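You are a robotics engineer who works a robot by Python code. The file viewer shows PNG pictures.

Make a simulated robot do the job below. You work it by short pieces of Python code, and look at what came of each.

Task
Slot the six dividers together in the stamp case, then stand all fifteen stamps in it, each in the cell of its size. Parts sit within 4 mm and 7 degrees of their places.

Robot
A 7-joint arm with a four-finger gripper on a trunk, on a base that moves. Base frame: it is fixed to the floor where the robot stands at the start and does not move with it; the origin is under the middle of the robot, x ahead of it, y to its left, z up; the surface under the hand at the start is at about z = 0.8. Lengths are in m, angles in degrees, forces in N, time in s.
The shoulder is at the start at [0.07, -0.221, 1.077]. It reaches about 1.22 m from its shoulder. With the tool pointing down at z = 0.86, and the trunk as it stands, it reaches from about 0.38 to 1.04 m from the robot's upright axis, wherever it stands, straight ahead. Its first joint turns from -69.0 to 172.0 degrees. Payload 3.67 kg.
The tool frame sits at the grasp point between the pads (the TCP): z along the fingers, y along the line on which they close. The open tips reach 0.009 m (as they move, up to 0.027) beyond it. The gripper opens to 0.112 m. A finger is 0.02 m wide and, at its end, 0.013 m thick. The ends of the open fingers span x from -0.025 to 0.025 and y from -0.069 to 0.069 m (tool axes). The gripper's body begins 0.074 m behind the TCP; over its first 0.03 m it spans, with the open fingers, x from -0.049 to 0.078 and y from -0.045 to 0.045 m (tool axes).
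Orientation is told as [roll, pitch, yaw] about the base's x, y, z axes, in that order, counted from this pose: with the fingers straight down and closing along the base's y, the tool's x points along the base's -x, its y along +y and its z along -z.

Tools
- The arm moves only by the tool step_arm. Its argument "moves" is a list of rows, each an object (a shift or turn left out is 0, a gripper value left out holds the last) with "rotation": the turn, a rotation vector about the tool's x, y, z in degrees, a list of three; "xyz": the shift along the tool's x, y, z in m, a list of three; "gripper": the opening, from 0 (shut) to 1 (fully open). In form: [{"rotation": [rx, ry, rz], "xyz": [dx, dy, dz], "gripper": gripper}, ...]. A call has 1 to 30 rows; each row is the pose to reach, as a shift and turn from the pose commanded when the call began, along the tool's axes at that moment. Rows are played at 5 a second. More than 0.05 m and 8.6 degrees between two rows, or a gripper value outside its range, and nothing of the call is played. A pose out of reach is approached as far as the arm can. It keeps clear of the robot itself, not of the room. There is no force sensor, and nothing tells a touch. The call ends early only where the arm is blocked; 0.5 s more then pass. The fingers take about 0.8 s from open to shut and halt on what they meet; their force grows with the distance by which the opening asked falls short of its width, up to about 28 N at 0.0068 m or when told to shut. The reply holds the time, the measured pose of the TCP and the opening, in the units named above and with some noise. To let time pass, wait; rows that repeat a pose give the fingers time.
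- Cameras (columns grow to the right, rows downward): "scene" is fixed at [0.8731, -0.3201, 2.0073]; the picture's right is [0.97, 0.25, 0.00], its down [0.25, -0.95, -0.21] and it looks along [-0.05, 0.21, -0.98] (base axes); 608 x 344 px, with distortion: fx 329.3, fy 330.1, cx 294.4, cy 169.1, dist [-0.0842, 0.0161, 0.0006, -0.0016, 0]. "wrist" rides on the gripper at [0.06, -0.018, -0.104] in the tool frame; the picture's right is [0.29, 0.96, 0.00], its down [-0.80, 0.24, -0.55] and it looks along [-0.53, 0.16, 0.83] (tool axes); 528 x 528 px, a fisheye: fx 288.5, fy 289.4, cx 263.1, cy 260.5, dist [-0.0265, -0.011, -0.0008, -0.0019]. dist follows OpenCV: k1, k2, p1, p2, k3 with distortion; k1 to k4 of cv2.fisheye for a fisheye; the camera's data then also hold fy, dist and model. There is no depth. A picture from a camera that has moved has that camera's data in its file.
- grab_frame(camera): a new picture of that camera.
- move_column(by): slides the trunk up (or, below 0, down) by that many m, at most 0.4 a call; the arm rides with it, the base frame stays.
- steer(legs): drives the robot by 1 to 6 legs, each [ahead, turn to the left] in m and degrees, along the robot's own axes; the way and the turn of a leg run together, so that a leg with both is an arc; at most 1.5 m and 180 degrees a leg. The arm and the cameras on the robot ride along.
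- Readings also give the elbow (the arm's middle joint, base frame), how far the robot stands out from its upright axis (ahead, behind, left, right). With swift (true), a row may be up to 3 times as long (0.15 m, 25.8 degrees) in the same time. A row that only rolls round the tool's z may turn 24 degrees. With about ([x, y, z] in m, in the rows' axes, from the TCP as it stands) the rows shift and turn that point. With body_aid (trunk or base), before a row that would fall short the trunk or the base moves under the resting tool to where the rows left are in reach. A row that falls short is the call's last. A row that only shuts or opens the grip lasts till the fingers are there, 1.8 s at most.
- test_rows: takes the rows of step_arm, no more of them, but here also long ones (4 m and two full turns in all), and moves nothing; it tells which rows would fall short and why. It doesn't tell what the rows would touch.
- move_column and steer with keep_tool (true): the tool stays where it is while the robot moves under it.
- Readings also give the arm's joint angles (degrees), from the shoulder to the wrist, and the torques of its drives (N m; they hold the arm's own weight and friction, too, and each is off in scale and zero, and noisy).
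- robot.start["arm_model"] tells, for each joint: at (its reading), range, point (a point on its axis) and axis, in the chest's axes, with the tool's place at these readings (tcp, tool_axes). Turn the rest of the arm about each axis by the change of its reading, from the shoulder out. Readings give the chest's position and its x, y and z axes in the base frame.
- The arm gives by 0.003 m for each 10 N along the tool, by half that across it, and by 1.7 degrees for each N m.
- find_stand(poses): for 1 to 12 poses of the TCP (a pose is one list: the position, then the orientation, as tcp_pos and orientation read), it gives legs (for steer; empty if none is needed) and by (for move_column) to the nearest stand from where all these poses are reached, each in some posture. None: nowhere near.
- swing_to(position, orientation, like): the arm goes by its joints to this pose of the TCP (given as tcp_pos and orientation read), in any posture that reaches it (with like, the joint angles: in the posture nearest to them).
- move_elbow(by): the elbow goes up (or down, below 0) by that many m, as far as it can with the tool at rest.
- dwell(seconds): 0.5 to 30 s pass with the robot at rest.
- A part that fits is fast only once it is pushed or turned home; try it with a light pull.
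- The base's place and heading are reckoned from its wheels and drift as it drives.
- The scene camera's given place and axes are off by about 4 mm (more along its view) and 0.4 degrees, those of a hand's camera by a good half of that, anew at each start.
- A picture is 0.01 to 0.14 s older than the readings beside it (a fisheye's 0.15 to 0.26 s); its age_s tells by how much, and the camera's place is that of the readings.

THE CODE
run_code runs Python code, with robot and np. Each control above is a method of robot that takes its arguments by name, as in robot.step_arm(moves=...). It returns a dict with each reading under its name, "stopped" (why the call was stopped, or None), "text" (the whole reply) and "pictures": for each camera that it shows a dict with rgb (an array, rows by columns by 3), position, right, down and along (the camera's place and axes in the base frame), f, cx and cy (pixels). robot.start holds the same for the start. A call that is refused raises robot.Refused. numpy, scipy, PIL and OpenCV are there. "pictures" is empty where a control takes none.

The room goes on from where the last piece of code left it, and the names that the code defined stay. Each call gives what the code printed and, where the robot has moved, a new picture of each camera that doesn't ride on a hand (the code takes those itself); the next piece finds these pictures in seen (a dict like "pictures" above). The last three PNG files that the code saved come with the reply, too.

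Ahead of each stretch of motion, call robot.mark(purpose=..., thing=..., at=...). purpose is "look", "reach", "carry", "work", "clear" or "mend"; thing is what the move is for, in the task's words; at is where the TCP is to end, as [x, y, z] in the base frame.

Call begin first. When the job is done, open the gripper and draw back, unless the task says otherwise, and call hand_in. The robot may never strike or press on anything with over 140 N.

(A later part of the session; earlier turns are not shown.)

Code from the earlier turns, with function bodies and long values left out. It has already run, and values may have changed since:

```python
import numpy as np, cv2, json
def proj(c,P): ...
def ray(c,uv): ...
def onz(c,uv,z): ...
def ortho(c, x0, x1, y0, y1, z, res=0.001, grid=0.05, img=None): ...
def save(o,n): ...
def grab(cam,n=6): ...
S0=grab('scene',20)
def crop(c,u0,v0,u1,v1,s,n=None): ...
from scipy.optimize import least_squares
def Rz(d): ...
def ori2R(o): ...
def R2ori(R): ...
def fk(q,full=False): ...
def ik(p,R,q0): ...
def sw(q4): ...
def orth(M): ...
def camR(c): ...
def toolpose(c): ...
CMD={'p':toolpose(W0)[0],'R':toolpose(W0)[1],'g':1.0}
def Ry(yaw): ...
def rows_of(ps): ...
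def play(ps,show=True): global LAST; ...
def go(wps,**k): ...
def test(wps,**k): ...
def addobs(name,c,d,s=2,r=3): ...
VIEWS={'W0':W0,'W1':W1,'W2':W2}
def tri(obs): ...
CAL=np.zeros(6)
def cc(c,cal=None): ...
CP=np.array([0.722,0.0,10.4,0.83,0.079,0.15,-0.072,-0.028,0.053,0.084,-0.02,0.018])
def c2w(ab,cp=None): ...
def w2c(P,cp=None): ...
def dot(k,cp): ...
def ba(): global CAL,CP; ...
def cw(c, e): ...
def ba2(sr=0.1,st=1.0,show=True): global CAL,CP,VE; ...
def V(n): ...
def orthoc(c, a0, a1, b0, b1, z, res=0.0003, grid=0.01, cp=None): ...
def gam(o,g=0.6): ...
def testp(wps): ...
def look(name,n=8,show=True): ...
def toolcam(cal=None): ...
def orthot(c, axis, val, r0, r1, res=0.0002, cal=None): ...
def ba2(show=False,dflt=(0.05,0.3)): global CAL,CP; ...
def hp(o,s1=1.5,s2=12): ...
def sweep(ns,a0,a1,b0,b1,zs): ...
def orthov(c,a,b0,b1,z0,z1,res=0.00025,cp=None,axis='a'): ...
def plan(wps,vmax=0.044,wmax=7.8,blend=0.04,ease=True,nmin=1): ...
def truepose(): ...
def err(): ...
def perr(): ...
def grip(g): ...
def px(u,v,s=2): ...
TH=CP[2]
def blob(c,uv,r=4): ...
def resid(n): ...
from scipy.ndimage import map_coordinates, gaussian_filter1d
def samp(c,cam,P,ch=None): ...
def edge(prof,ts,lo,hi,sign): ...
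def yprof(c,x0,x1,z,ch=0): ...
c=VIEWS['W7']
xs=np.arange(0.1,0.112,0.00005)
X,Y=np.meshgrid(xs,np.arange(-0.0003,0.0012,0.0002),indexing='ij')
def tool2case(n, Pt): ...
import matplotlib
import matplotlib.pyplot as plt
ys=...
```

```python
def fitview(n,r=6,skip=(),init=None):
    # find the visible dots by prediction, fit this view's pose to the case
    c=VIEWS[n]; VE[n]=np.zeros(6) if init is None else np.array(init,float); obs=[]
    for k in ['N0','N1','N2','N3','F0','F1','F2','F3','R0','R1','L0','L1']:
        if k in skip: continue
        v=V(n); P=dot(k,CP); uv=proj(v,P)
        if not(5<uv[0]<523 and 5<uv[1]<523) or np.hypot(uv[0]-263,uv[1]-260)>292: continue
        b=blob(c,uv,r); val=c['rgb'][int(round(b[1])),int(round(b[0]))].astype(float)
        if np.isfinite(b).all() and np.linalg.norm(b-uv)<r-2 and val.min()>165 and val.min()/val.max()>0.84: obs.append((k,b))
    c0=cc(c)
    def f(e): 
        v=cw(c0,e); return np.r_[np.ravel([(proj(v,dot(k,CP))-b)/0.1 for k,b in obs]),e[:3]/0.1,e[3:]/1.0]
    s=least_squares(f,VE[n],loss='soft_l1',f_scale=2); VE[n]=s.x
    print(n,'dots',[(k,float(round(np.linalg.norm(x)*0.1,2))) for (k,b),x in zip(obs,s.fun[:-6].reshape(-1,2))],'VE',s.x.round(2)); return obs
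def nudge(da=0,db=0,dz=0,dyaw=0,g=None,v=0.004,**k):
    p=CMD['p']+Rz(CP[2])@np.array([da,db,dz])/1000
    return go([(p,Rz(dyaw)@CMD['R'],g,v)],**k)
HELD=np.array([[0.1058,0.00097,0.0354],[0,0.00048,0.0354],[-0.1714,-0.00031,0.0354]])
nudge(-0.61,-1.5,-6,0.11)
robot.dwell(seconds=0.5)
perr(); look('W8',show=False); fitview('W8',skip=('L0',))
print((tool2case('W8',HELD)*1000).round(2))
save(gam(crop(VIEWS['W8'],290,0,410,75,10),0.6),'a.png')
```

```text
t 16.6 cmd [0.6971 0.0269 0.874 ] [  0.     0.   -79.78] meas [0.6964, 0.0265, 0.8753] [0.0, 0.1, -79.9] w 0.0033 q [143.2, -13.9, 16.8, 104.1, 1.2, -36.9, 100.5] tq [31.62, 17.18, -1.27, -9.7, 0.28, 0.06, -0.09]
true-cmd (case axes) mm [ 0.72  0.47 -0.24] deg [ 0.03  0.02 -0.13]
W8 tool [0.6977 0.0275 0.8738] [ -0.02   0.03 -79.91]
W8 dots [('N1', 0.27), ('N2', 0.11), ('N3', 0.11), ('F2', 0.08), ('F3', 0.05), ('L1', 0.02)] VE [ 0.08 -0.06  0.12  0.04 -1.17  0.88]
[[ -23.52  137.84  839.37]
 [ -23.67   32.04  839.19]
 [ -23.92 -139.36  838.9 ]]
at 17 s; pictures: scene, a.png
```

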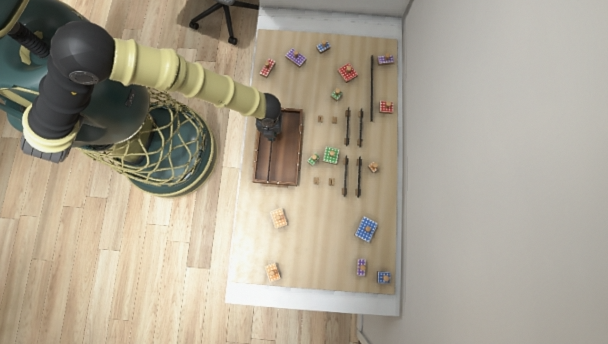

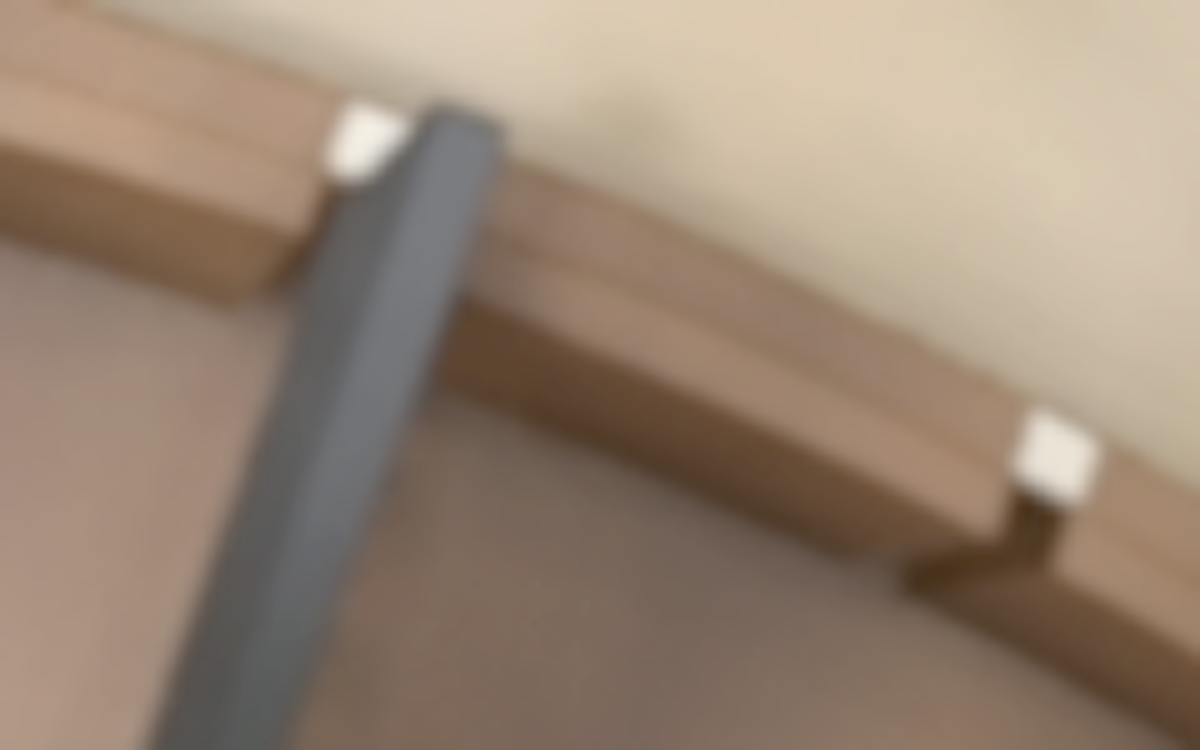

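```python
nudge(-0.8,0.6,-1.0,0.08)
robot.dwell(seconds=0.5)
perr(); look('W9',show=False); fitview('W9',skip=('L0',))
print((tool2case('W9',HELD)*1000).round(2))
save(gam(crop(VIEWS['W9'],290,0,410,75,10),0.6),'a.png')
```

```text
t 17.5 cmd [0.6962 0.0274 0.873 ] [  0.    0.  -79.7] meas [0.6946, 0.028, 0.8737] [0.0, 0.1, -79.9] w 0.0033 q [143.1, -14.0, 16.8, 104.2, 1.2, -36.7, 100.6] tq [32.79, 17.69, -1.95, -9.7, 0.03, 0.05, -0.04]
true-cmd (case axes) mm [-0.1   1.79  0.04] deg [ 0.06 -0.01 -0.1 ]
W9 tool [0.6957 0.0291 0.873 ] [  0.01   0.06 -79.8 ]
W9 dots [('N1', 0.04), ('F2', 0.02), ('F3', 0.06), ('L1', 0.07)] VE [ 0.03 -0.06 -0.    0.98 -1.99  0.34]
[[ -24.46  138.66  838.12]
 [ -24.64   32.85  837.98]
 [ -24.93 -138.55  837.75]]
at 18 s; pictures: scene, a.png
```

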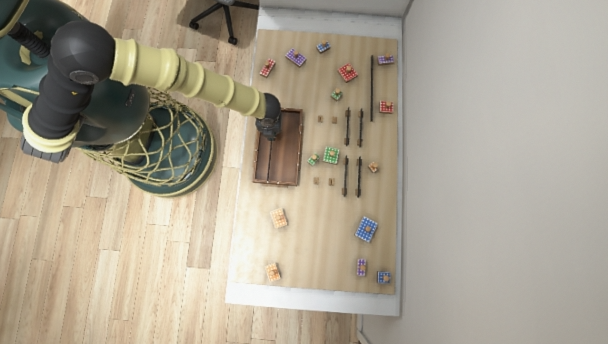

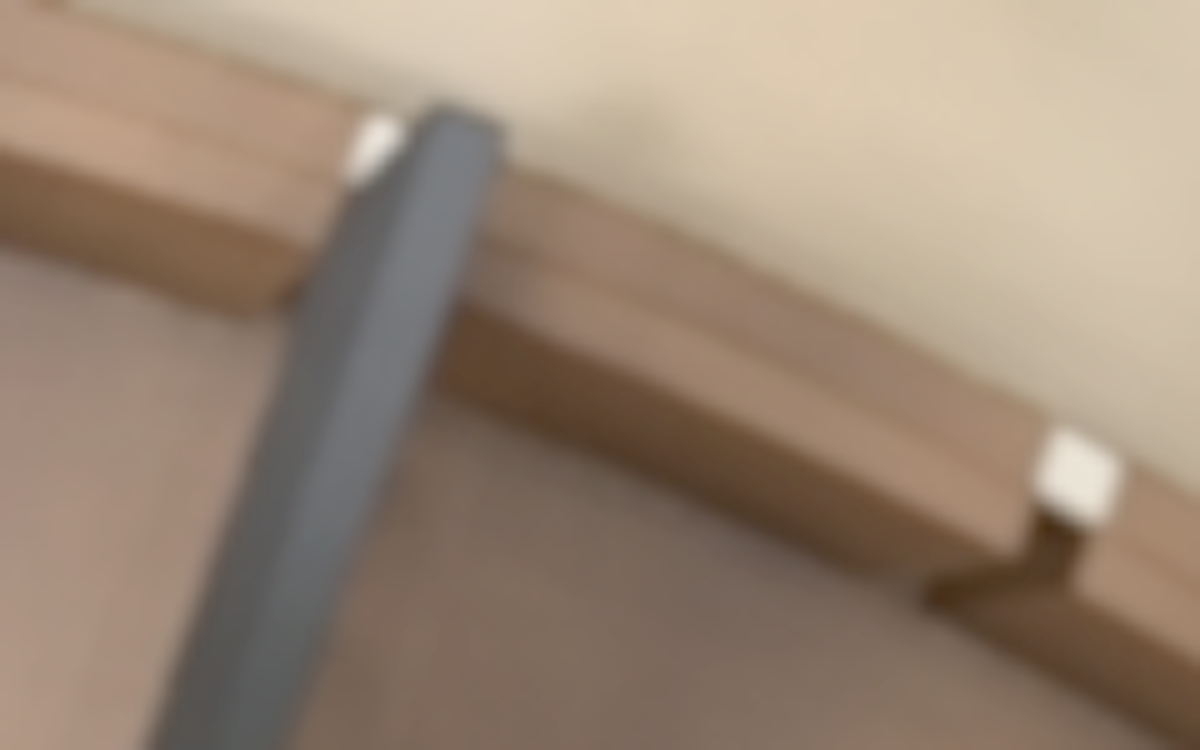

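```python
_fv=fitview
def fitview(n,r=6,skip=()):
    _fv(n,r+2,skip); return _fv(n,r,skip,init=VE[n])
fitview('W9',skip=('L0',)); print((tool2case('W9',HELD)*1000).round(2))
nudge(0.1,0,-4,0.05,v=0.002)
robot.dwell(seconds=0.5)
perr(); look('W10',show=False); fitview('W10',skip=('L0',))
print((tool2case('W10',HELD)*1000).round(2))
save(gam(crop(VIEWS['W10'],290,0,410,75,10),0.6),'a.png')
save(np.hstack([gam(orthot(VIEWS[n],'z',0.016,(-0.11,0.12),(-0.015,0.015),0.0002,CAL),0.5) for n in ('W7','W9','W10')]),'b.png')
```

```text
W9 dots [('N1', 0.06), ('N2', 0.06), ('N3', 0.07), ('F2', 0.02), ('F3', 0.06), ('L1', 0.06)] VE [ 0.05 -0.03 -0.01  1.05 -2.04  0.35]
W9 dots [('N1', 0.06), ('N2', 0.07), ('N3', 0.07), ('F2', 0.02), ('F3', 0.07), ('L1', 0.05)] VE [ 0.04 -0.06 -0.    0.96 -2.03  0.35]
[[ -24.48  138.65  838.15]
 [ -24.66   32.85  837.98]
 [ -24.94 -138.55  837.72]]
t 19.2 cmd [0.6963 0.0274 0.869 ] [  0.     0.   -79.65] meas [0.6967, 0.0273, 0.8711] [0.0, 0.1, -79.9] w 0.0033 q [142.7, -14.1, 16.7, 104.0, 1.2, -36.5, 100.5] tq [31.66, 18.27, -2.03, -10.08, 0.04, 0.22, -0.02]
true-cmd (case axes) mm [ 0.58  0.61 -0.15] deg [ 0.05 -0.01 -0.16]
W10 tool [0.6967 0.0281 0.8689] [  0.01   0.05 -79.81]
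W10 dots [('N1', 0.39), ('N2', 0.06), ('N3', 0.13), ('F2', 0.03), ('F3', 0.12), ('L1', 0.02)] VE [ 0.03  0.01  0.03  0.97 -0.98  0.88]
W10 dots [('N1', 0.38), ('N2', 0.06), ('N3', 0.13), ('F2', 0.05), ('F3', 0.09), ('L1', 0.01)] VE [ 0.02 -0.01  0.03  0.93 -0.96  0.86]
[[ -23.69  138.49  834.41]
 [ -23.83   32.69  834.3 ]
 [ -24.06 -138.71  834.11]]
at 20 s; pictures: scene, a.png, b.png
```

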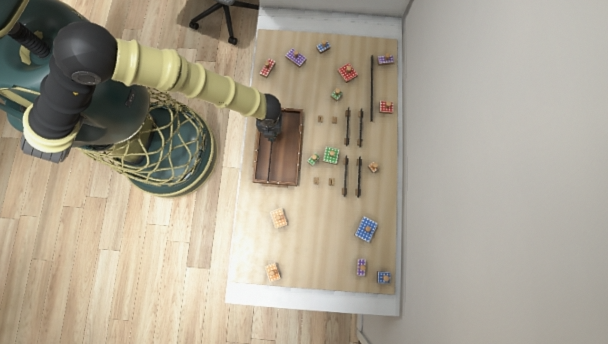

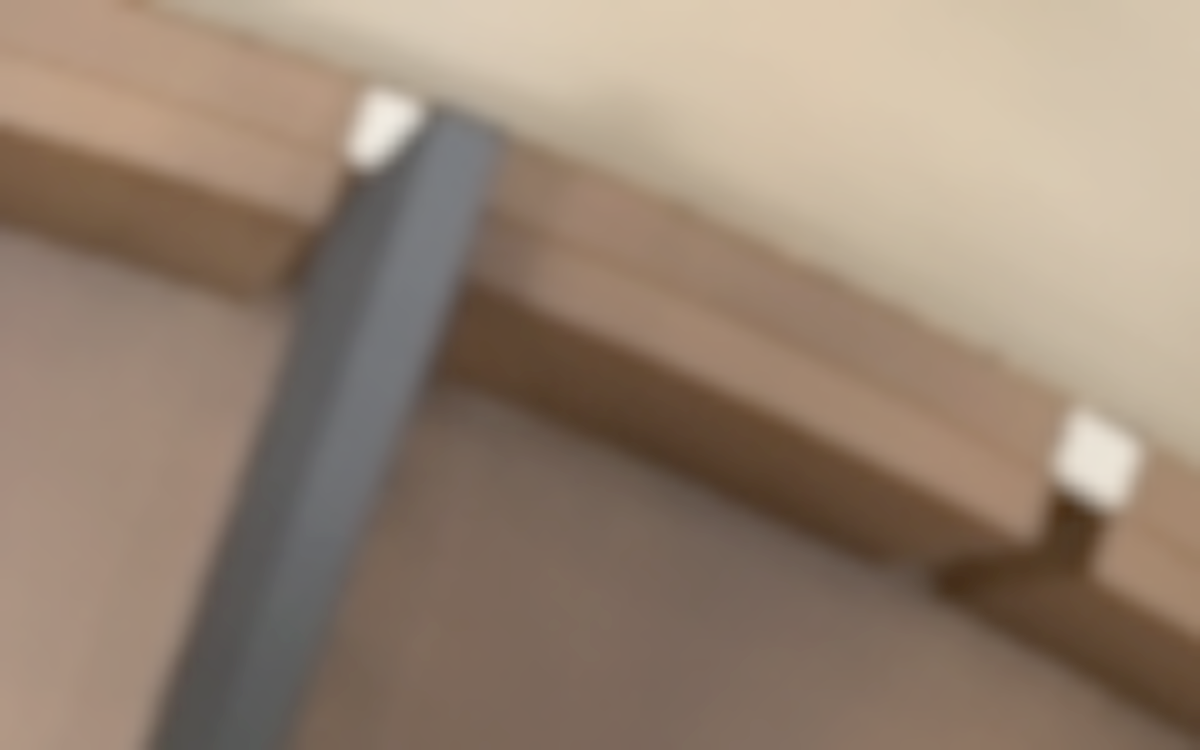

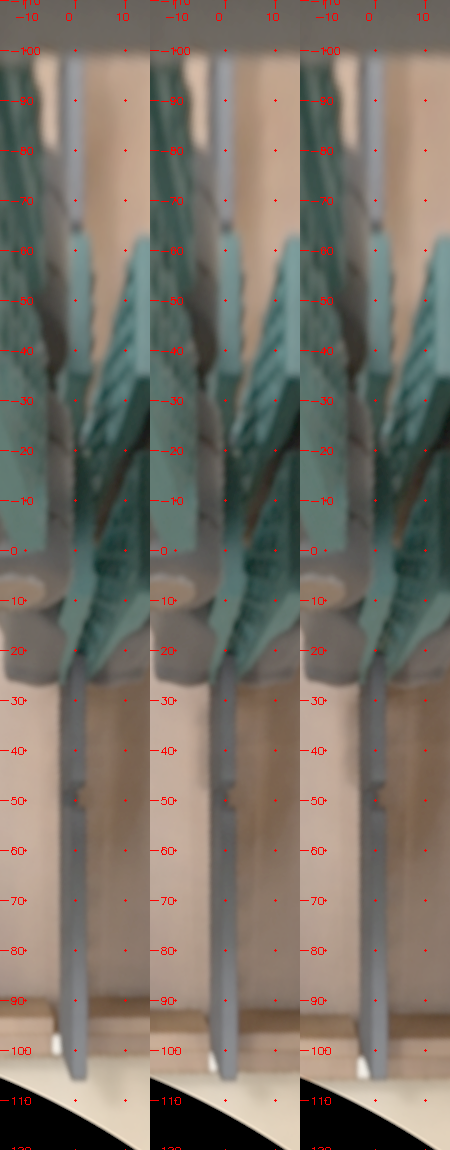

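```python
def status(n,skip=('L0',),pic=True):
    look(n,show=False); fitview(n,skip=skip); print((tool2case(n,HELD)*1000).round(2))
    if pic: save(gam(crop(VIEWS[n],130,0,430,300,3),0.6),'a.png')
robot.mark(purpose='work',thing='long divider: slide it home in its grooves',at=(CMD['p']-[0,0,0.02]).tolist())
nudge(-0.4,0,-15,0.0,v=0.005)
robot.dwell(seconds=0.5)
status('W11')
save(np.hstack([gam(orthot(VIEWS[n],'z',0.016,(-0.11,0.12),(-0.015,0.015),0.0002,CAL),0.5) for n in ('W7','W10','W11')]),'b.png')
```

```text
t 21.1 cmd [0.6959 0.0273 0.854 ] [  0.     0.   -79.65] meas [0.6963, 0.028, 0.8548] [0.0, 0.1, -79.9] w 0.0033 q [141.5, -14.5, 16.4, 104.1, 1.4, -35.1, 100.4] tq [32.45, 16.82, -1.66, -9.39, -0.08, -0.17, 0.06]
W11 tool [0.697  0.0279 0.8551] [  0.03   0.12 -79.83]
W11 dots [('N1', 1.49), ('N2', 0.19), ('N3', 0.17), ('F2', 0.16), ('F3', 0.1), ('L1', 0.07)] VE [-0.07  0.03  0.04  0.17 -0.31 -1.08]
W11 dots [('N1', 1.49), ('N2', 0.19), ('N3', 0.18), ('F2', 0.17), ('F3', 0.1), ('L1', 0.08)] VE [-0.07  0.02  0.04  0.13 -0.32 -1.08]
[[ -24.16  138.9   818.77]
 [ -24.31   33.1   818.67]
 [ -24.56 -138.31  818.51]]
at 22 s; pictures: scene, a.png, b.png
```

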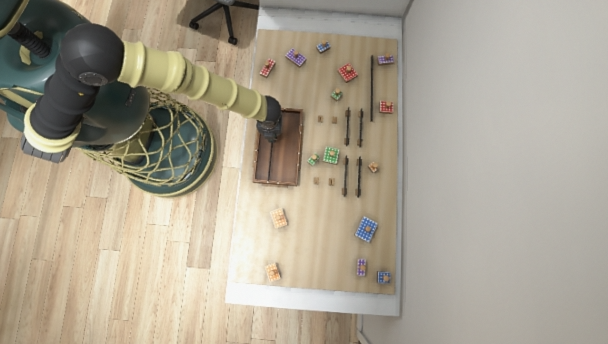

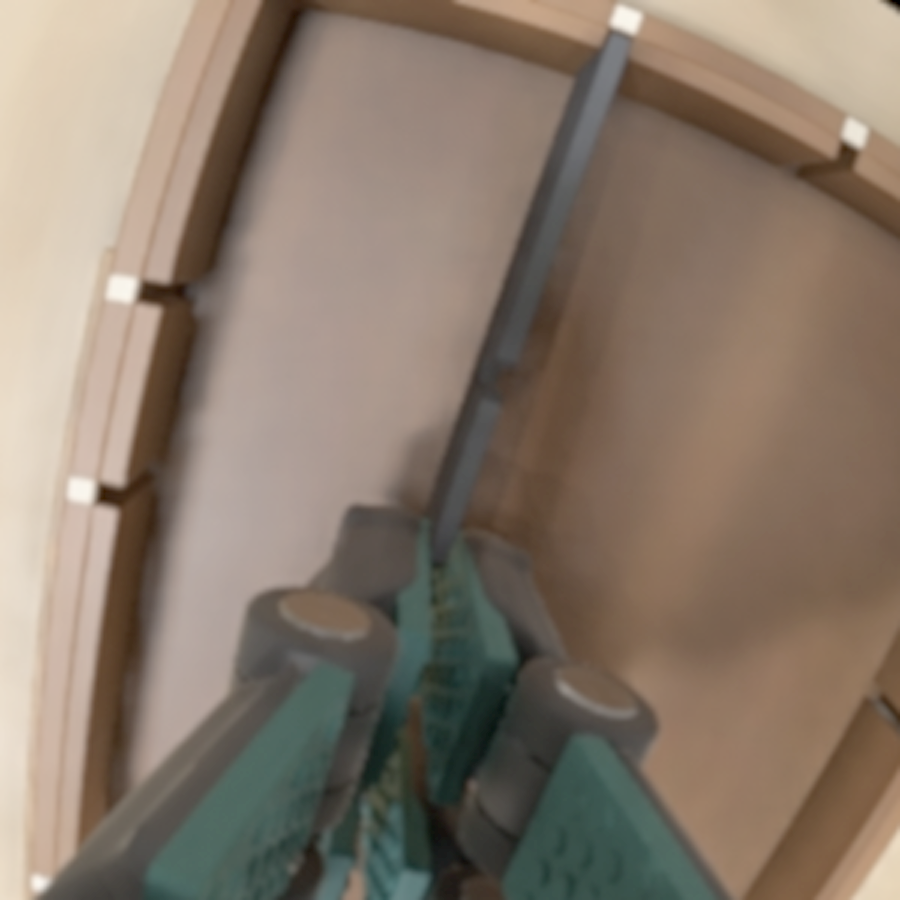

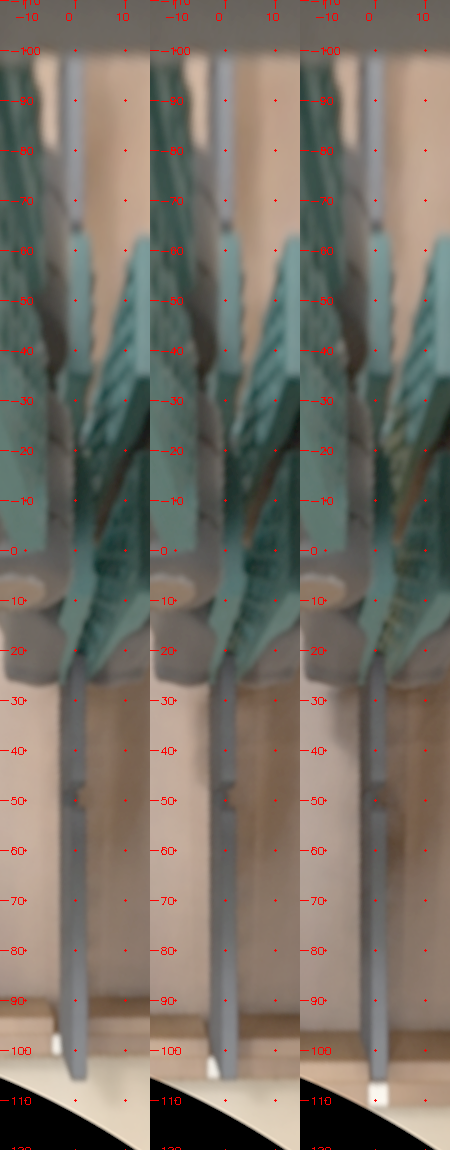

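```python
nudge(0,0,-5,0.0,v=0.0025)
robot.dwell(seconds=0.5)
status('W12',skip=('N1',))
save(np.hstack([gam(orthot(VIEWS[n],'z',0.016,(-0.11,0.12),(-0.015,0.015),0.0002,CAL),0.5) for n in ('W7','W11','W12')]),'b.png')
```

```text
t 22.6 cmd [0.6959 0.0273 0.849 ] [  0.     0.   -79.65] meas [0.6952, 0.0286, 0.8515] [0.0, 0.2, -79.9] w 0.0033 q [141.2, -14.5, 16.4, 104.2, 1.4, -34.7, 100.3] tq [31.05, 13.86, -1.82, -8.55, 0.13, -0.11, 0.21]
W12 tool [0.697  0.0276 0.8515] [ -0.01   0.1  -79.81]
W12 dots [('N2', 0.07), ('N3', 0.04), ('F2', 0.03), ('F3', 0.09), ('L1', 0.05)] VE [ 0.07 -0.05 -0.04  0.03 -0.03 -0.49]
W12 dots [('N2', 0.06), ('N3', 0.03), ('F2', 0.03), ('F3', 0.09), ('L1', 0.06)] VE [ 0.07 -0.06 -0.04  0.01 -0.03 -0.48]
[[ -24.08  139.14  815.87]
 [ -24.34   33.34  815.57]
 [ -24.75 -138.06  815.09]]
at 23 s; pictures: scene, a.png, b.png
```

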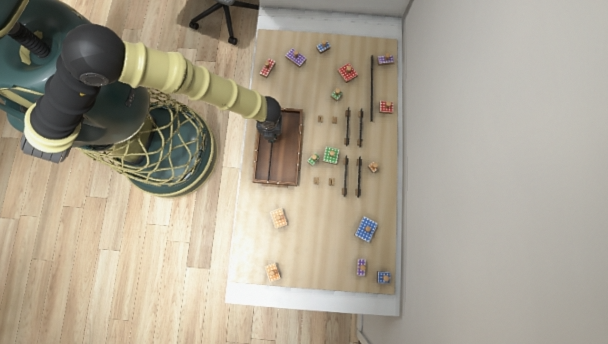

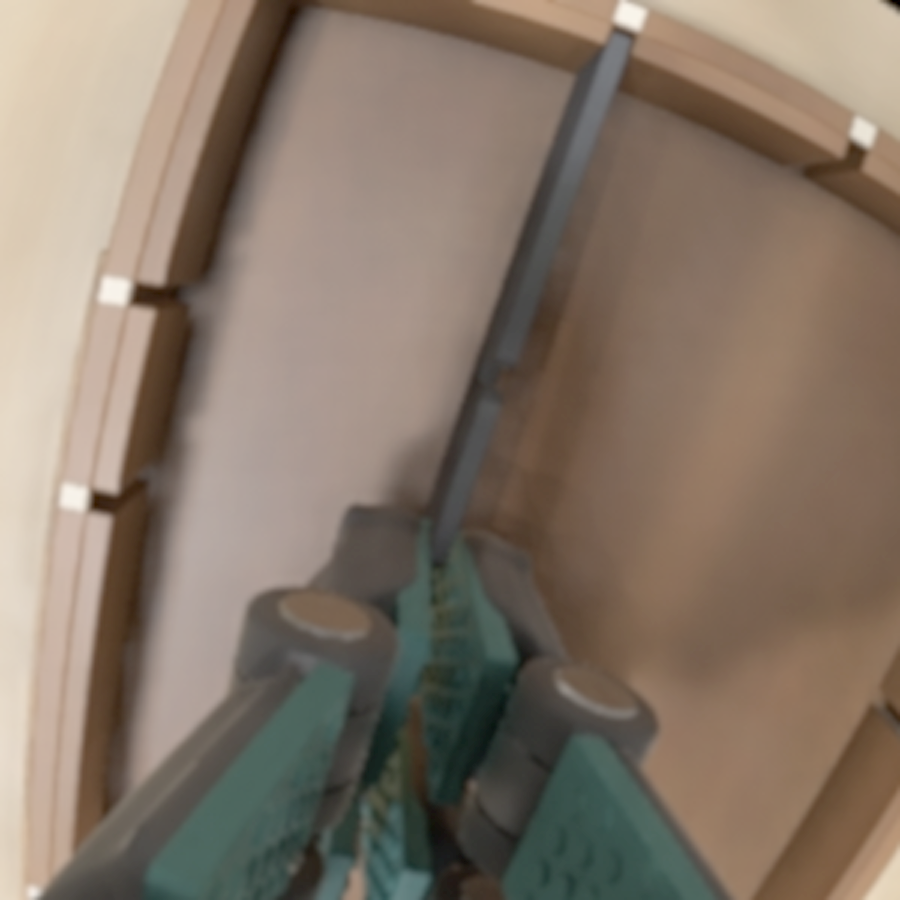

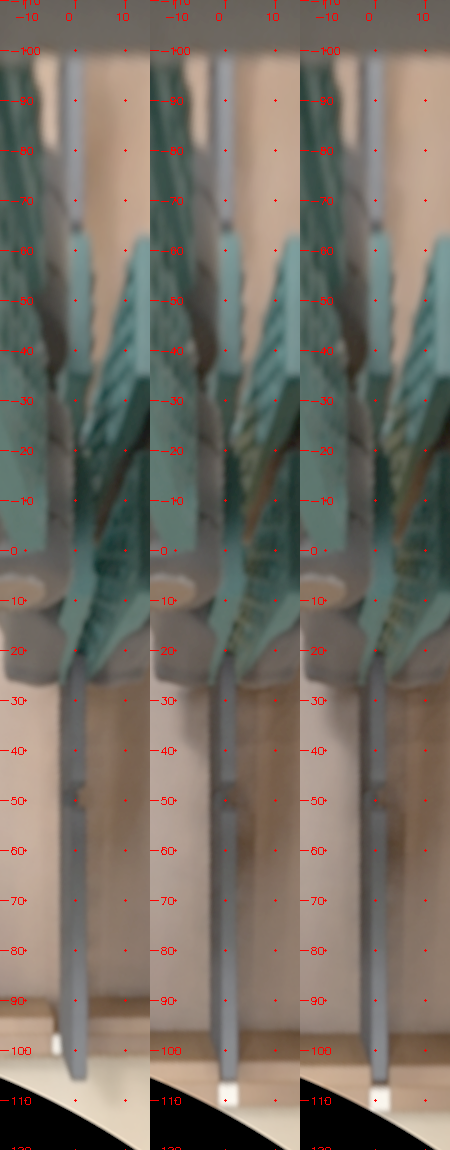

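```python
nudge(0,0,-4,0.0,v=0.002)
robot.dwell(seconds=0.5)
status('W13',skip=('N1',))
def endx(n,z=0.016,y=0.0008,lo=100,hi=112,ch=0):
    c=VIEWS[n]; xs=np.arange(lo/1000-0.003,hi/1000+0.003,0.00005); X,Y=np.meshgrid(xs,np.arange(y-0.0007,y+0.0007,0.0002),indexing='ij')
    return samp(c,toolcam(),np.stack([X,Y,np.full_like(X,z)],-1),ch).mean(1),xs*1000
save(np.hstack([gam(orthot(VIEWS[n],'z',0.016,(-0.11,0.12),(-0.015,0.015),0.0002,CAL),0.5) for n in ('W11','W12','W13')]),'b.png')
```

```text
t 24.2 cmd [0.6959 0.0273 0.845 ] [  0.     0.   -79.65] meas [0.6952, 0.0286, 0.8514] [0.3, 0.3, -79.8] w 0.0033 q [141.2, -14.5, 16.3, 104.3, 1.5, -34.4, 100.3] tq [25.67, 15.5, -3.21, -5.88, -0.46, -0.37, -0.05]
W13 tool [0.6964 0.0284 0.8506] [  0.31   0.23 -79.81]
W13 dots [('N2', 0.03), ('N3', 0.09), ('F2', 0.06), ('F3', 0.07), ('L0', 0.15), ('L1', 0.11)] VE [-0.03  0.07 -0.05  0.74 -0.82  0.32]
W13 dots [('N2', 0.04), ('N3', 0.03), ('F2', 0.04), ('F3', 0.07), ('L1', 0.02)] VE [-0.01  0.01 -0.04  0.58 -0.9   0.27]
[[ -24.09  139.02  815.85]
 [ -24.34   33.22  815.44]
 [ -24.75 -138.18  814.78]]
at 25 s; pictures: scene, a.png, b.png
```

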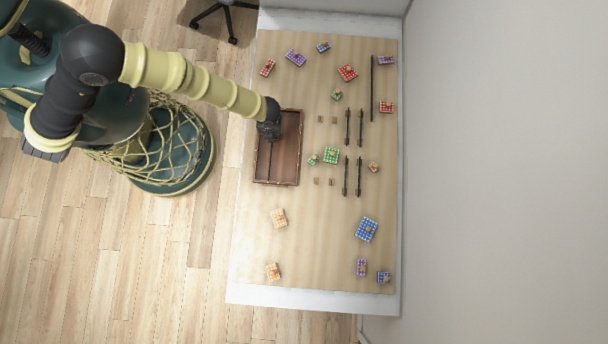

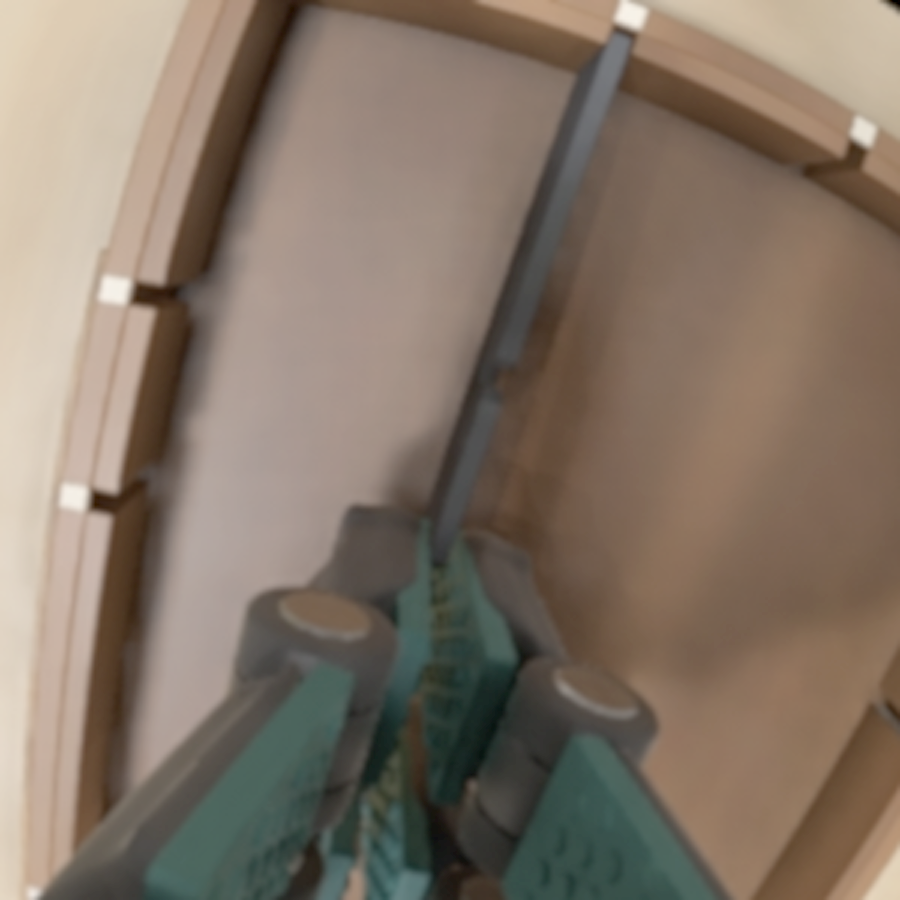

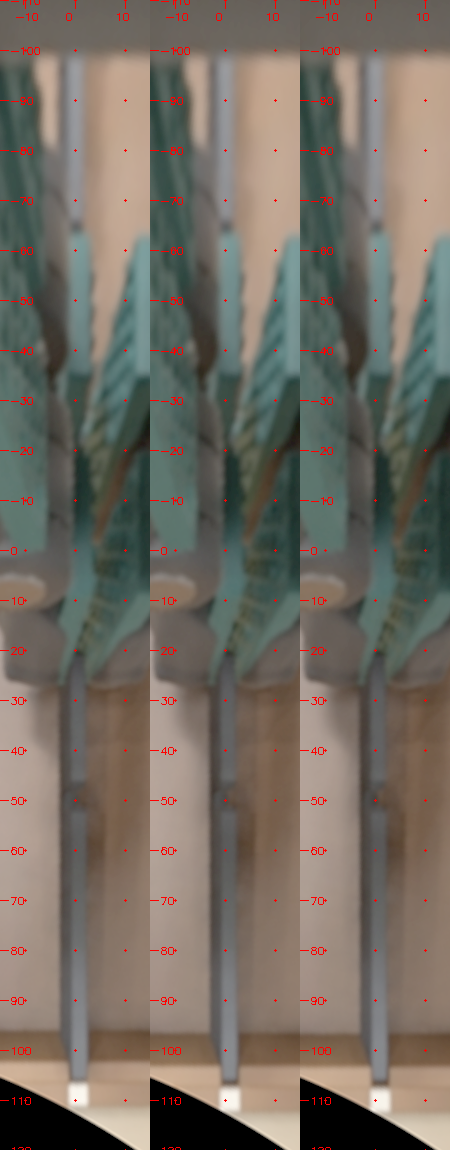

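```python
nudge(0,0,8.2,0.0,v=0.003)
robot.dwell(seconds=0.5)
status('W14',skip=('N1',),pic=False)
```

```text
t 26.1 cmd [0.6959 0.0273 0.8532] [  0.     0.   -79.65] meas [0.6946, 0.028, 0.8535] [0.0, 0.0, -79.8] w 0.0033 q [141.6, -14.6, 16.3, 104.3, 1.6, -35.0, 100.2] tq [32.45, 18.26, -1.12, -8.58, 0.02, -0.07, 0.02]
W14 tool [0.6967 0.0275 0.8534] [  0.09   0.11 -79.87]
W14 dots [('N2', 0.12), ('N3', 0.14), ('F2', 0.05), ('F3', 0.02), ('L0', 0.16), ('L1', 0.12)] VE [ 0.02  0.05 -0.01  0.52 -0.41  0.34]
code26:8: RuntimeWarning: invalid value encountered in scalar divide
  yy,xx=np.mgrid[va:va+sub.shape[0],ua:ua+sub.shape[1]]; u,v=(w*xx).sum()/w.sum(),(w*yy).sum()/w.sum()
Traceback (most recent call last):
  File "code36", line 4, in <module>
    status('W14',skip=('N1',),pic=False)
    ~~~~~~^^^^^^^^^^^^^^^^^^^^^^^^^^^^^^
  File "code33", line 3, in status
    look(n,show=False); fitview(n,skip=skip); print((tool2case(n,HELD)*1000).round(2))
                        ~~~~~~~^^^^^^^^^^^^^
  File "code32", line 4, in fitview
    _fv(n,r+2,skip); return _fv(n,r,skip,init=VE[n])
                            ~~~^^^^^^^^^^^^^^^^^^^^^
  File "code30", line 9, in fitview
    b=blob(c,uv,r); val=c['rgb'][int(round(b[1])),int(round(b[0]))].astype(float)
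                                     ~~~~~^^^^^^
ValueError: cannot convert float NaN to integer
at 27 s; pictures: scene
```

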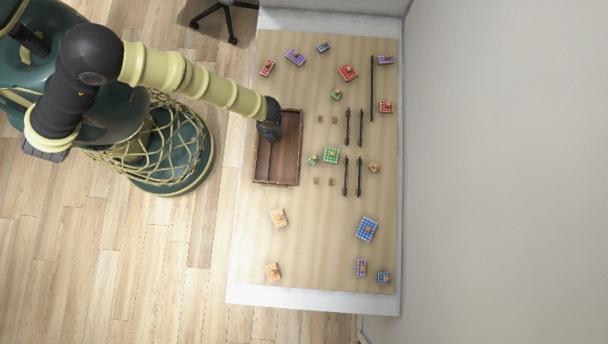

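```python
_blob=blob
def blob(c,uv,r=4):
    with np.errstate(all='ignore'):
        try:
            b=_blob(c,uv,r)
            if np.isfinite(b).all(): return b
        except Exception: pass
    return np.array([0.,0.])
fitview('W14',skip=('N1',)); print((tool2case('W14',HELD)*1000).round(2))
save(np.hstack([gam(orthot(VIEWS[n],'z',0.016,(-0.11,0.12),(-0.015,0.015),0.0002,CAL),0.5) for n in ('W11','W13','W14')]),'b.png')
```

```text
W14 dots [('N2', 0.12), ('N3', 0.14), ('F2', 0.05), ('F3', 0.02), ('L0', 0.16), ('L1', 0.12)] VE [ 0.02  0.05 -0.01  0.52 -0.41  0.34]
W14 dots [('N2', 0.11), ('N3', 0.16), ('F2', 0.04), ('F3', 0.01), ('L0', 0.15), ('L1', 0.1)] VE [ 0.02  0.04 -0.    0.49 -0.41  0.34]
[[ -24.06  138.6   818.57]
 [ -24.37   32.8   818.32]
 [ -24.87 -138.6   817.9 ]]
at 27 s; pictures: b.png
```

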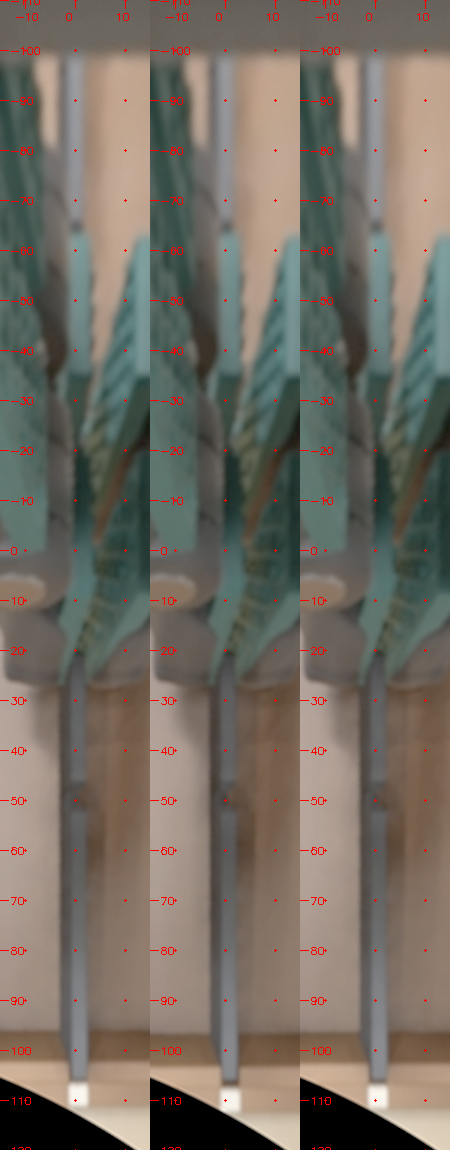

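```python
zs=np.arange(0.80,0.83,0.00025)
print('floor',sweep(('W4','W7'),0.0,0.04,0.07,0.11,zs),sweep(('W5','W7'),0.0,0.04,0.08,0.11,zs),sweep(('W2','W5'),-0.05,0.04,0.08,0.11,zs),sweep(('W1','W5'),-0.0,0.04,0.07,0.10,zs),sweep(('W1','W7'),-0.0,0.04,0.07,0.10,zs))
# mat edge (wood -> white strip) seen from several views, as a function of assumed height
def aprof(n,a0,a1,b0,b1,z,ch=2):
    As=np.arange(a0,a1,0.00005); B,A=np.meshgrid(np.arange(b0,b1,0.0005),As,indexing='ij')
    return As*1000,samp(VIEWS[n],V(n),c2w(np.stack([A,B,np.full_like(A,z)],-1)),ch).mean(0)
for z in (0.808,0.811,0.814):
    out=[]
    for n,b0,b1 in (('W1',-0.08,-0.04),('W2',-0.02,0.01),('W5',0.04,0.07),('W4',0.03,0.07),('W7',0.06,0.10),('W13',0.06,0.10)):
        A,p=aprof(n,-0.14,-0.115,b0,b1,z); out.append((n,round(edge(gaussian_filter1d(p,4),A,-132,-123,-1),2)))
    print(z,out)
for z in (0.815,):
  for n in ('W1','W2','W4','W5','W7'):
    A,p=aprof(n,0.05,0.09,0.1,0.12,z,0); A2,p2=aprof(n,0.05,0.09,0.1,0.12,CP[3],0)
    print(n,'wall foot',round(edge(gaussian_filter1d(p,4),A,66,76,-1),2),'wall top',round(edge(gaussian_filter1d(p2,4),A2,68,74,1),2),w2c(V(n)['position']).round(3))
save(gam(crop(VIEWS['W7'],420,130,528,400,5),0.6),'a.png')
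```

```text
floor (np.float64(0.8242), np.float64(0.8)) (np.float64(0.8165), np.float64(0.7)) (np.float64(0.8147), np.float64(0.87)) (np.float64(0.8092), np.float64(0.42)) (np.float64(0.8137), np.float64(0.7))
0.808 [('W1', np.float64(-130.66)), ('W2', np.float64(-130.56)), ('W5', np.float64(-127.09)), ('W4', np.float64(-125.49)), ('W7', np.float64(-130.71)), ('W13', np.float64(-130.54))]
0.811 [('W1', np.float64(-129.78)), ('W2', np.float64(-129.34)), ('W5', np.float64(-126.6)), ('W4', np.float64(-125.2)), ('W7', np.float64(-129.19)), ('W13', np.float64(-128.73))]
0.814 [('W1', np.float64(-128.9)), ('W2', np.float64(-128.11)), ('W5', np.float64(-126.11)), ('W4', np.float64(-124.9)), ('W7', np.float64(-127.67)), ('W13', np.float64(-126.93))]
W1 wall foot 71.95 wall top 71.49 [-0.051 -0.137  1.08 ]
W2 wall foot 72.21 wall top 68.46 [-0.03   0.034  1.054]
W4 wall foot 72.05 wall top 71.12 [-0.105  0.091  1.018]
W5 wall foot 68.59 wall top nan [-0.104  0.078  0.95 ]
W7 wall foot 72.19 wall top 71.62 [-0.041  0.093  0.985]
at 27 s; pictures: a.png
```

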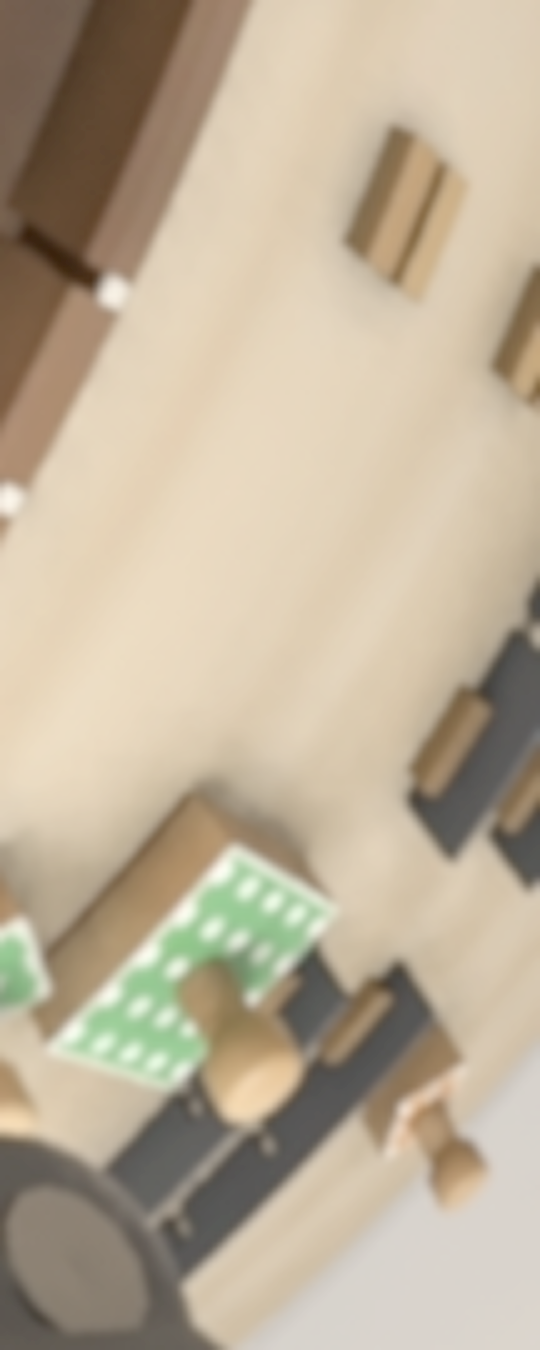

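```python
nudge(0,0,-4.5,0.0,v=0.0025)
robot.mark(purpose='clear',thing='long divider',at=c2w([0.0,0.06,0.95]).tolist())
grip(0.15)
p0=CMD['p'].copy()
go([(p0+[0,0,0.03],None,0.2,0.025),(c2w([0.0,0.06,0.95]),TH-90,0.5)],blend=0.02)
robot.dwell(seconds=0.5)
look('W15'); obs15=fitview('W15',r=5)
save(gam(orthoc(V('W15'),-0.09,0.09,-0.16,0.16,0.8356,0.0003)),'a.png')
```

```text
t 27.7 cmd [0.6959 0.0273 0.8487] [  0.     0.   -79.65] meas [0.6948, 0.0277, 0.8514] [0.0, 0.1, -79.8] w 0.0033 q [141.3, -14.6, 16.3, 104.2, 1.6, -34.7, 100.2] tq [30.6, 18.53, -1.58, -8.31, -0.07, 0.06, -0.08]
t 28.3 cmd [0.6959 0.0273 0.8487] [  0.     0.   -79.65] meas [0.6945, 0.0274, 0.8502] [0.0, 0.1, -79.8] w 0.0167 q [141.2, -14.6, 16.3, 104.2, 1.6, -34.7, 100.2] tq [32.46, 17.29, -1.56, -10.11, 0.13, 0.0, -0.1]
t 30.3 cmd [0.7169 0.0584 0.95  ] [  0.     0.   -79.89] meas [0.7149, 0.0588, 0.9486] [0.1, 0.0, -79.8] w 0.056 q [146.7, -13.3, 19.5, 98.4, 0.0, -45.9, 103.3] tq [30.91, 20.22, -2.12, -10.9, 0.0, -0.11, 0.05]
W15 tool [0.7164 0.0606 0.9489] [  0.12   0.14 -79.81]
W15 dots [('N2', 0.09), ('N3', 0.11), ('L0', 0.03)] VE [-0.05 -0.04  0.02  1.78 -1.76  0.39]
W15 dots [('N2', 0.09), ('N3', 0.11), ('L0', 0.03)] VE [-0.04 -0.04  0.02  1.78 -1.77  0.39]
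at 31 s; pictures: scene, w.png, a.png
```

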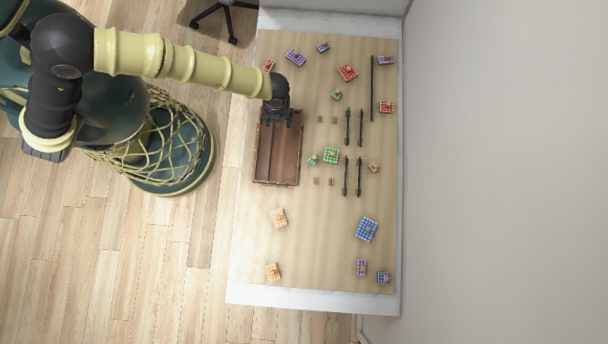

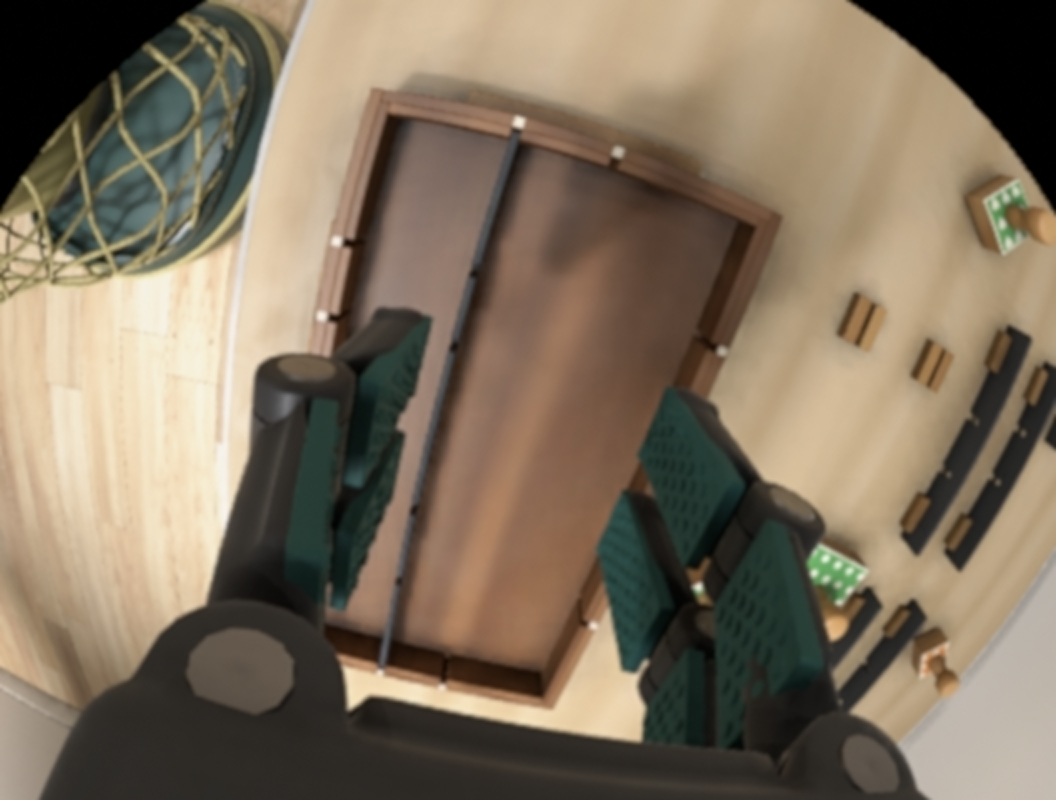

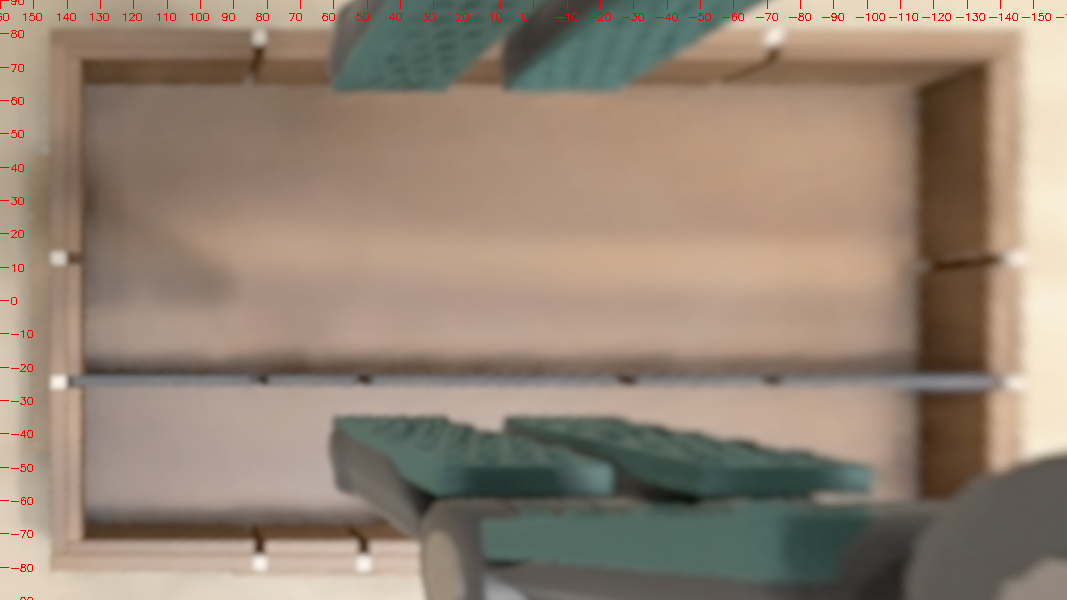

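```python
def _fv(n,r=6,skip=(),init=None,quiet=False):
    c=VIEWS[n]; VE[n]=np.zeros(6) if init is None else np.array(init,float); obs=[]
    for k in ['N0','N1','N2','N3','F0','F1','F2','F3','R0','R1','L0','L1']:
        if k in skip: continue
        v=V(n); P=dot(k,CP); uv=proj(v,P)
        if not(5<uv[0]<523 and 5<uv[1]<523) or np.hypot(uv[0]-263,uv[1]-260)>292: continue
        # size of the dot in px decides the window
        sz=max(np.linalg.norm(proj(v,P+d)-uv) for d in ([.005,0,0],[0,.005,0])); rr=int(np.clip(round(sz*0.5+1.5),3,7))
        if init is None:
            u0,v0=np.round(uv).astype(int); g=cv2.GaussianBlur(c['rgb'].min(2).astype(np.float32),(0,0),sz/4)-cv2.GaussianBlur(c['rgb'].min(2).astype(np.float32),(0,0),sz/1.5)
            va,ua=max(v0-r,0),max(u0-r,0); sub=g[va:v0+r+1,ua:u0+r+1]; j=np.unravel_index(sub.argmax(),sub.shape); st=np.array([ua+j[1],va+j[0]],float)
        else: st=uv
        b=blob(c,st,rr); val=c['rgb'][int(round(b[1])),int(round(b[0]))].astype(float)
        if np.linalg.norm(b-uv)<(r+1 if init is None else 1.2) and val.min()>135 and val.min()/val.max()>0.8: obs.append((k,b))
    if not obs: print(n,'no dots'); return obs
    c0=cc(c)
    def f(e): 
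        v=cw(c0,e); return np.r_[np.ravel([(proj(v,dot(k,CP))-b)/0.1 for k,b in obs]),e[:3]/0.12,e[3:]/1.2]
    s=least_squares(f,VE[n],loss='soft_l1',f_scale=1.5); s=least_squares(f,s.x,loss='cauchy',f_scale=2.5); VE[n]=s.x
    if not quiet: print(n,'dots',[(k,float(round(np.linalg.norm(x)*0.1,2))) for (k,b),x in zip(obs,s.fun[:-6].reshape(-1,2))],'VE',s.x.round(2))
    return obs
def fitview(n,r=6,skip=()):
    _fv(n,r,skip,quiet=True); return _fv(n,r,skip,init=VE[n])
obs15=fitview('W15'); S1=grab('scene',10)
robot.mark(purpose='reach',thing='far long divider',at=[1.02,0.335,0.846])
r=robot.steer(legs=[[0.104,33]],keep_tool=True); LAST=r; print(r['text'])
robot.dwell(seconds=0.5)
look('W16'); perr()
```

```text
W15 dots [('N2', 0.1), ('N3', 0.09), ('F0', 0.08), ('F3', 0.13), ('L0', 0.03), ('L1', 0.03)] VE [ 0.15 -0.04 -0.03  1.84 -2.54  0.61]
time_s: 36.4
tcp_pos: [0.7134, 0.0591, 0.9488]
orientation: [0.1, 0.0, -79.7]
gripper_width: 0.056
joint angles: [163.0, 4.4, -9.9, 131.2, -2.3, -31.2, 104.0]
joint torques: [20.92, -7.86, -0.67, -8.64, -0.02, -0.04, 0.17]
elbow: [0.4588, -0.0541, 1.5634]
trunk travel left (down, up): [-0.525, 0.315]
robot x, y, heading: [0.0972, 0.0294, 33.1]
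stands out: [0.594, 0.28, 0.3, 0.364]
chest position: [0.0952, 0.0286, 1.0784]
chest axes: [[0.838, 0.5457, 0.0], [-0.5457, 0.838, 0.0007], [0.0004, -0.0005, 1.0]]
W16 tool [0.7147 0.0587 0.9491] [  0.08   0.17 -79.82]
true-cmd (case axes) mm [-2.08  0.67 -0.85] deg [ 0.17 -0.08  0.07]
at 37 s; pictures: scene, w.png
```

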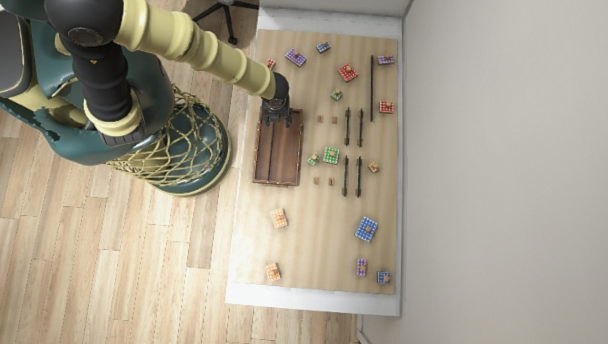

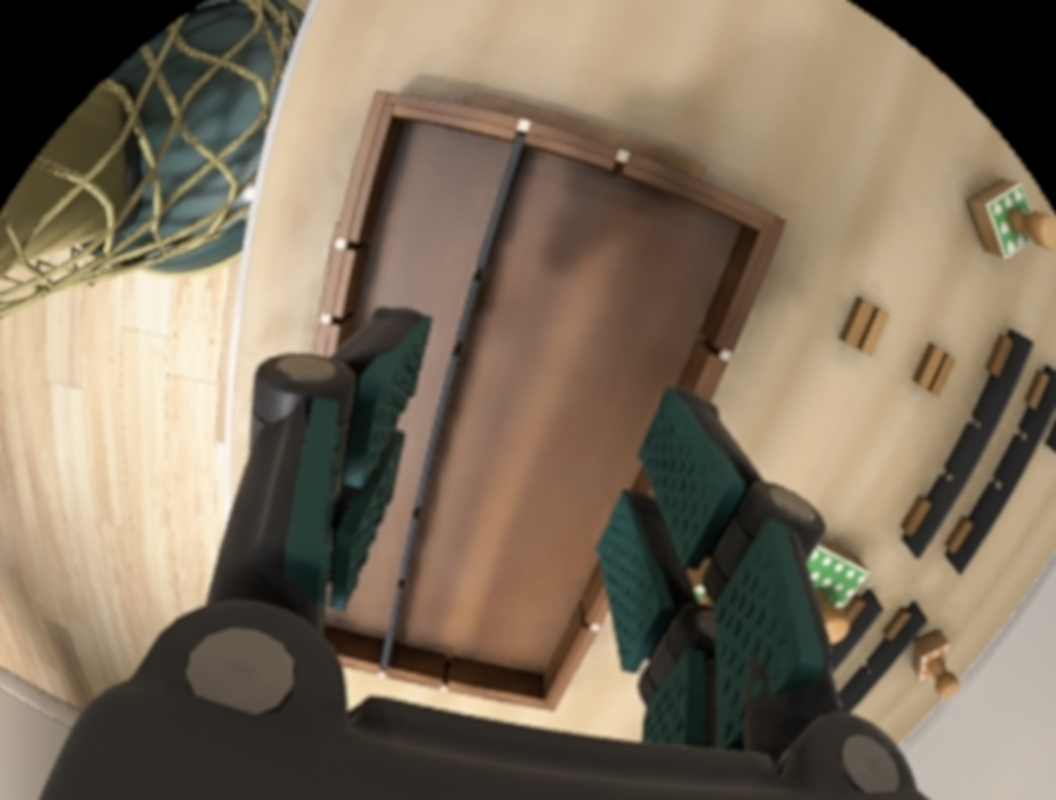

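```python
obs16=fitview('W16')
# scene camera corrected onto the case by its dots
def fitscene(S):
    obs=[]
    for k in ['N0','N1','N2','N3','F0','F1','F2','F3','R0','R1','L0','L1']:
        uv=proj(S,dot(k,CP)); b=blob(S,uv,2); obs.append((k,b,b-uv))
    return obs
ob=fitscene(S0); print([(k,d.round(2).tolist()) for k,b,d in ob])
save(gam(orthoc(V('W16'),0.08,0.45,-0.15,0.35,0.82,0.0004,0.02)),'a.png')
save(np.vstack([gam(orthov(V('W16'),a,0.0,0.21,0.80,0.84,0.0002)) for a in (0.255,0.262,0.305,0.312)]),'b.png')
```

```text
W16 dots [('N2', 0.08), ('N3', 0.1), ('F0', 0.07), ('F3', 0.04), ('L0', 0.03), ('L1', 0.05)] VE [-0.06 -0.09  0.11  1.37  0.69 -0.07]
[('N0', [-0.98, -0.86]), ('N1', [-4.6, -2.71]), ('N2', [-0.48, -1.18]), ('N3', [-1.35, -1.38]), ('F0', [-0.66, -0.89]), ('F1', [-0.73, -1.07]), ('F2', [-0.37, -1.03]), ('F3', [0.0, -1.55]), ('R0', [-0.77, -0.91]), ('R1', [0.04, -1.01]), ('L0', [-0.18, -3.17]), ('L1', [2.82, -2.73])]
at 37 s; pictures: a.png, b.png
```

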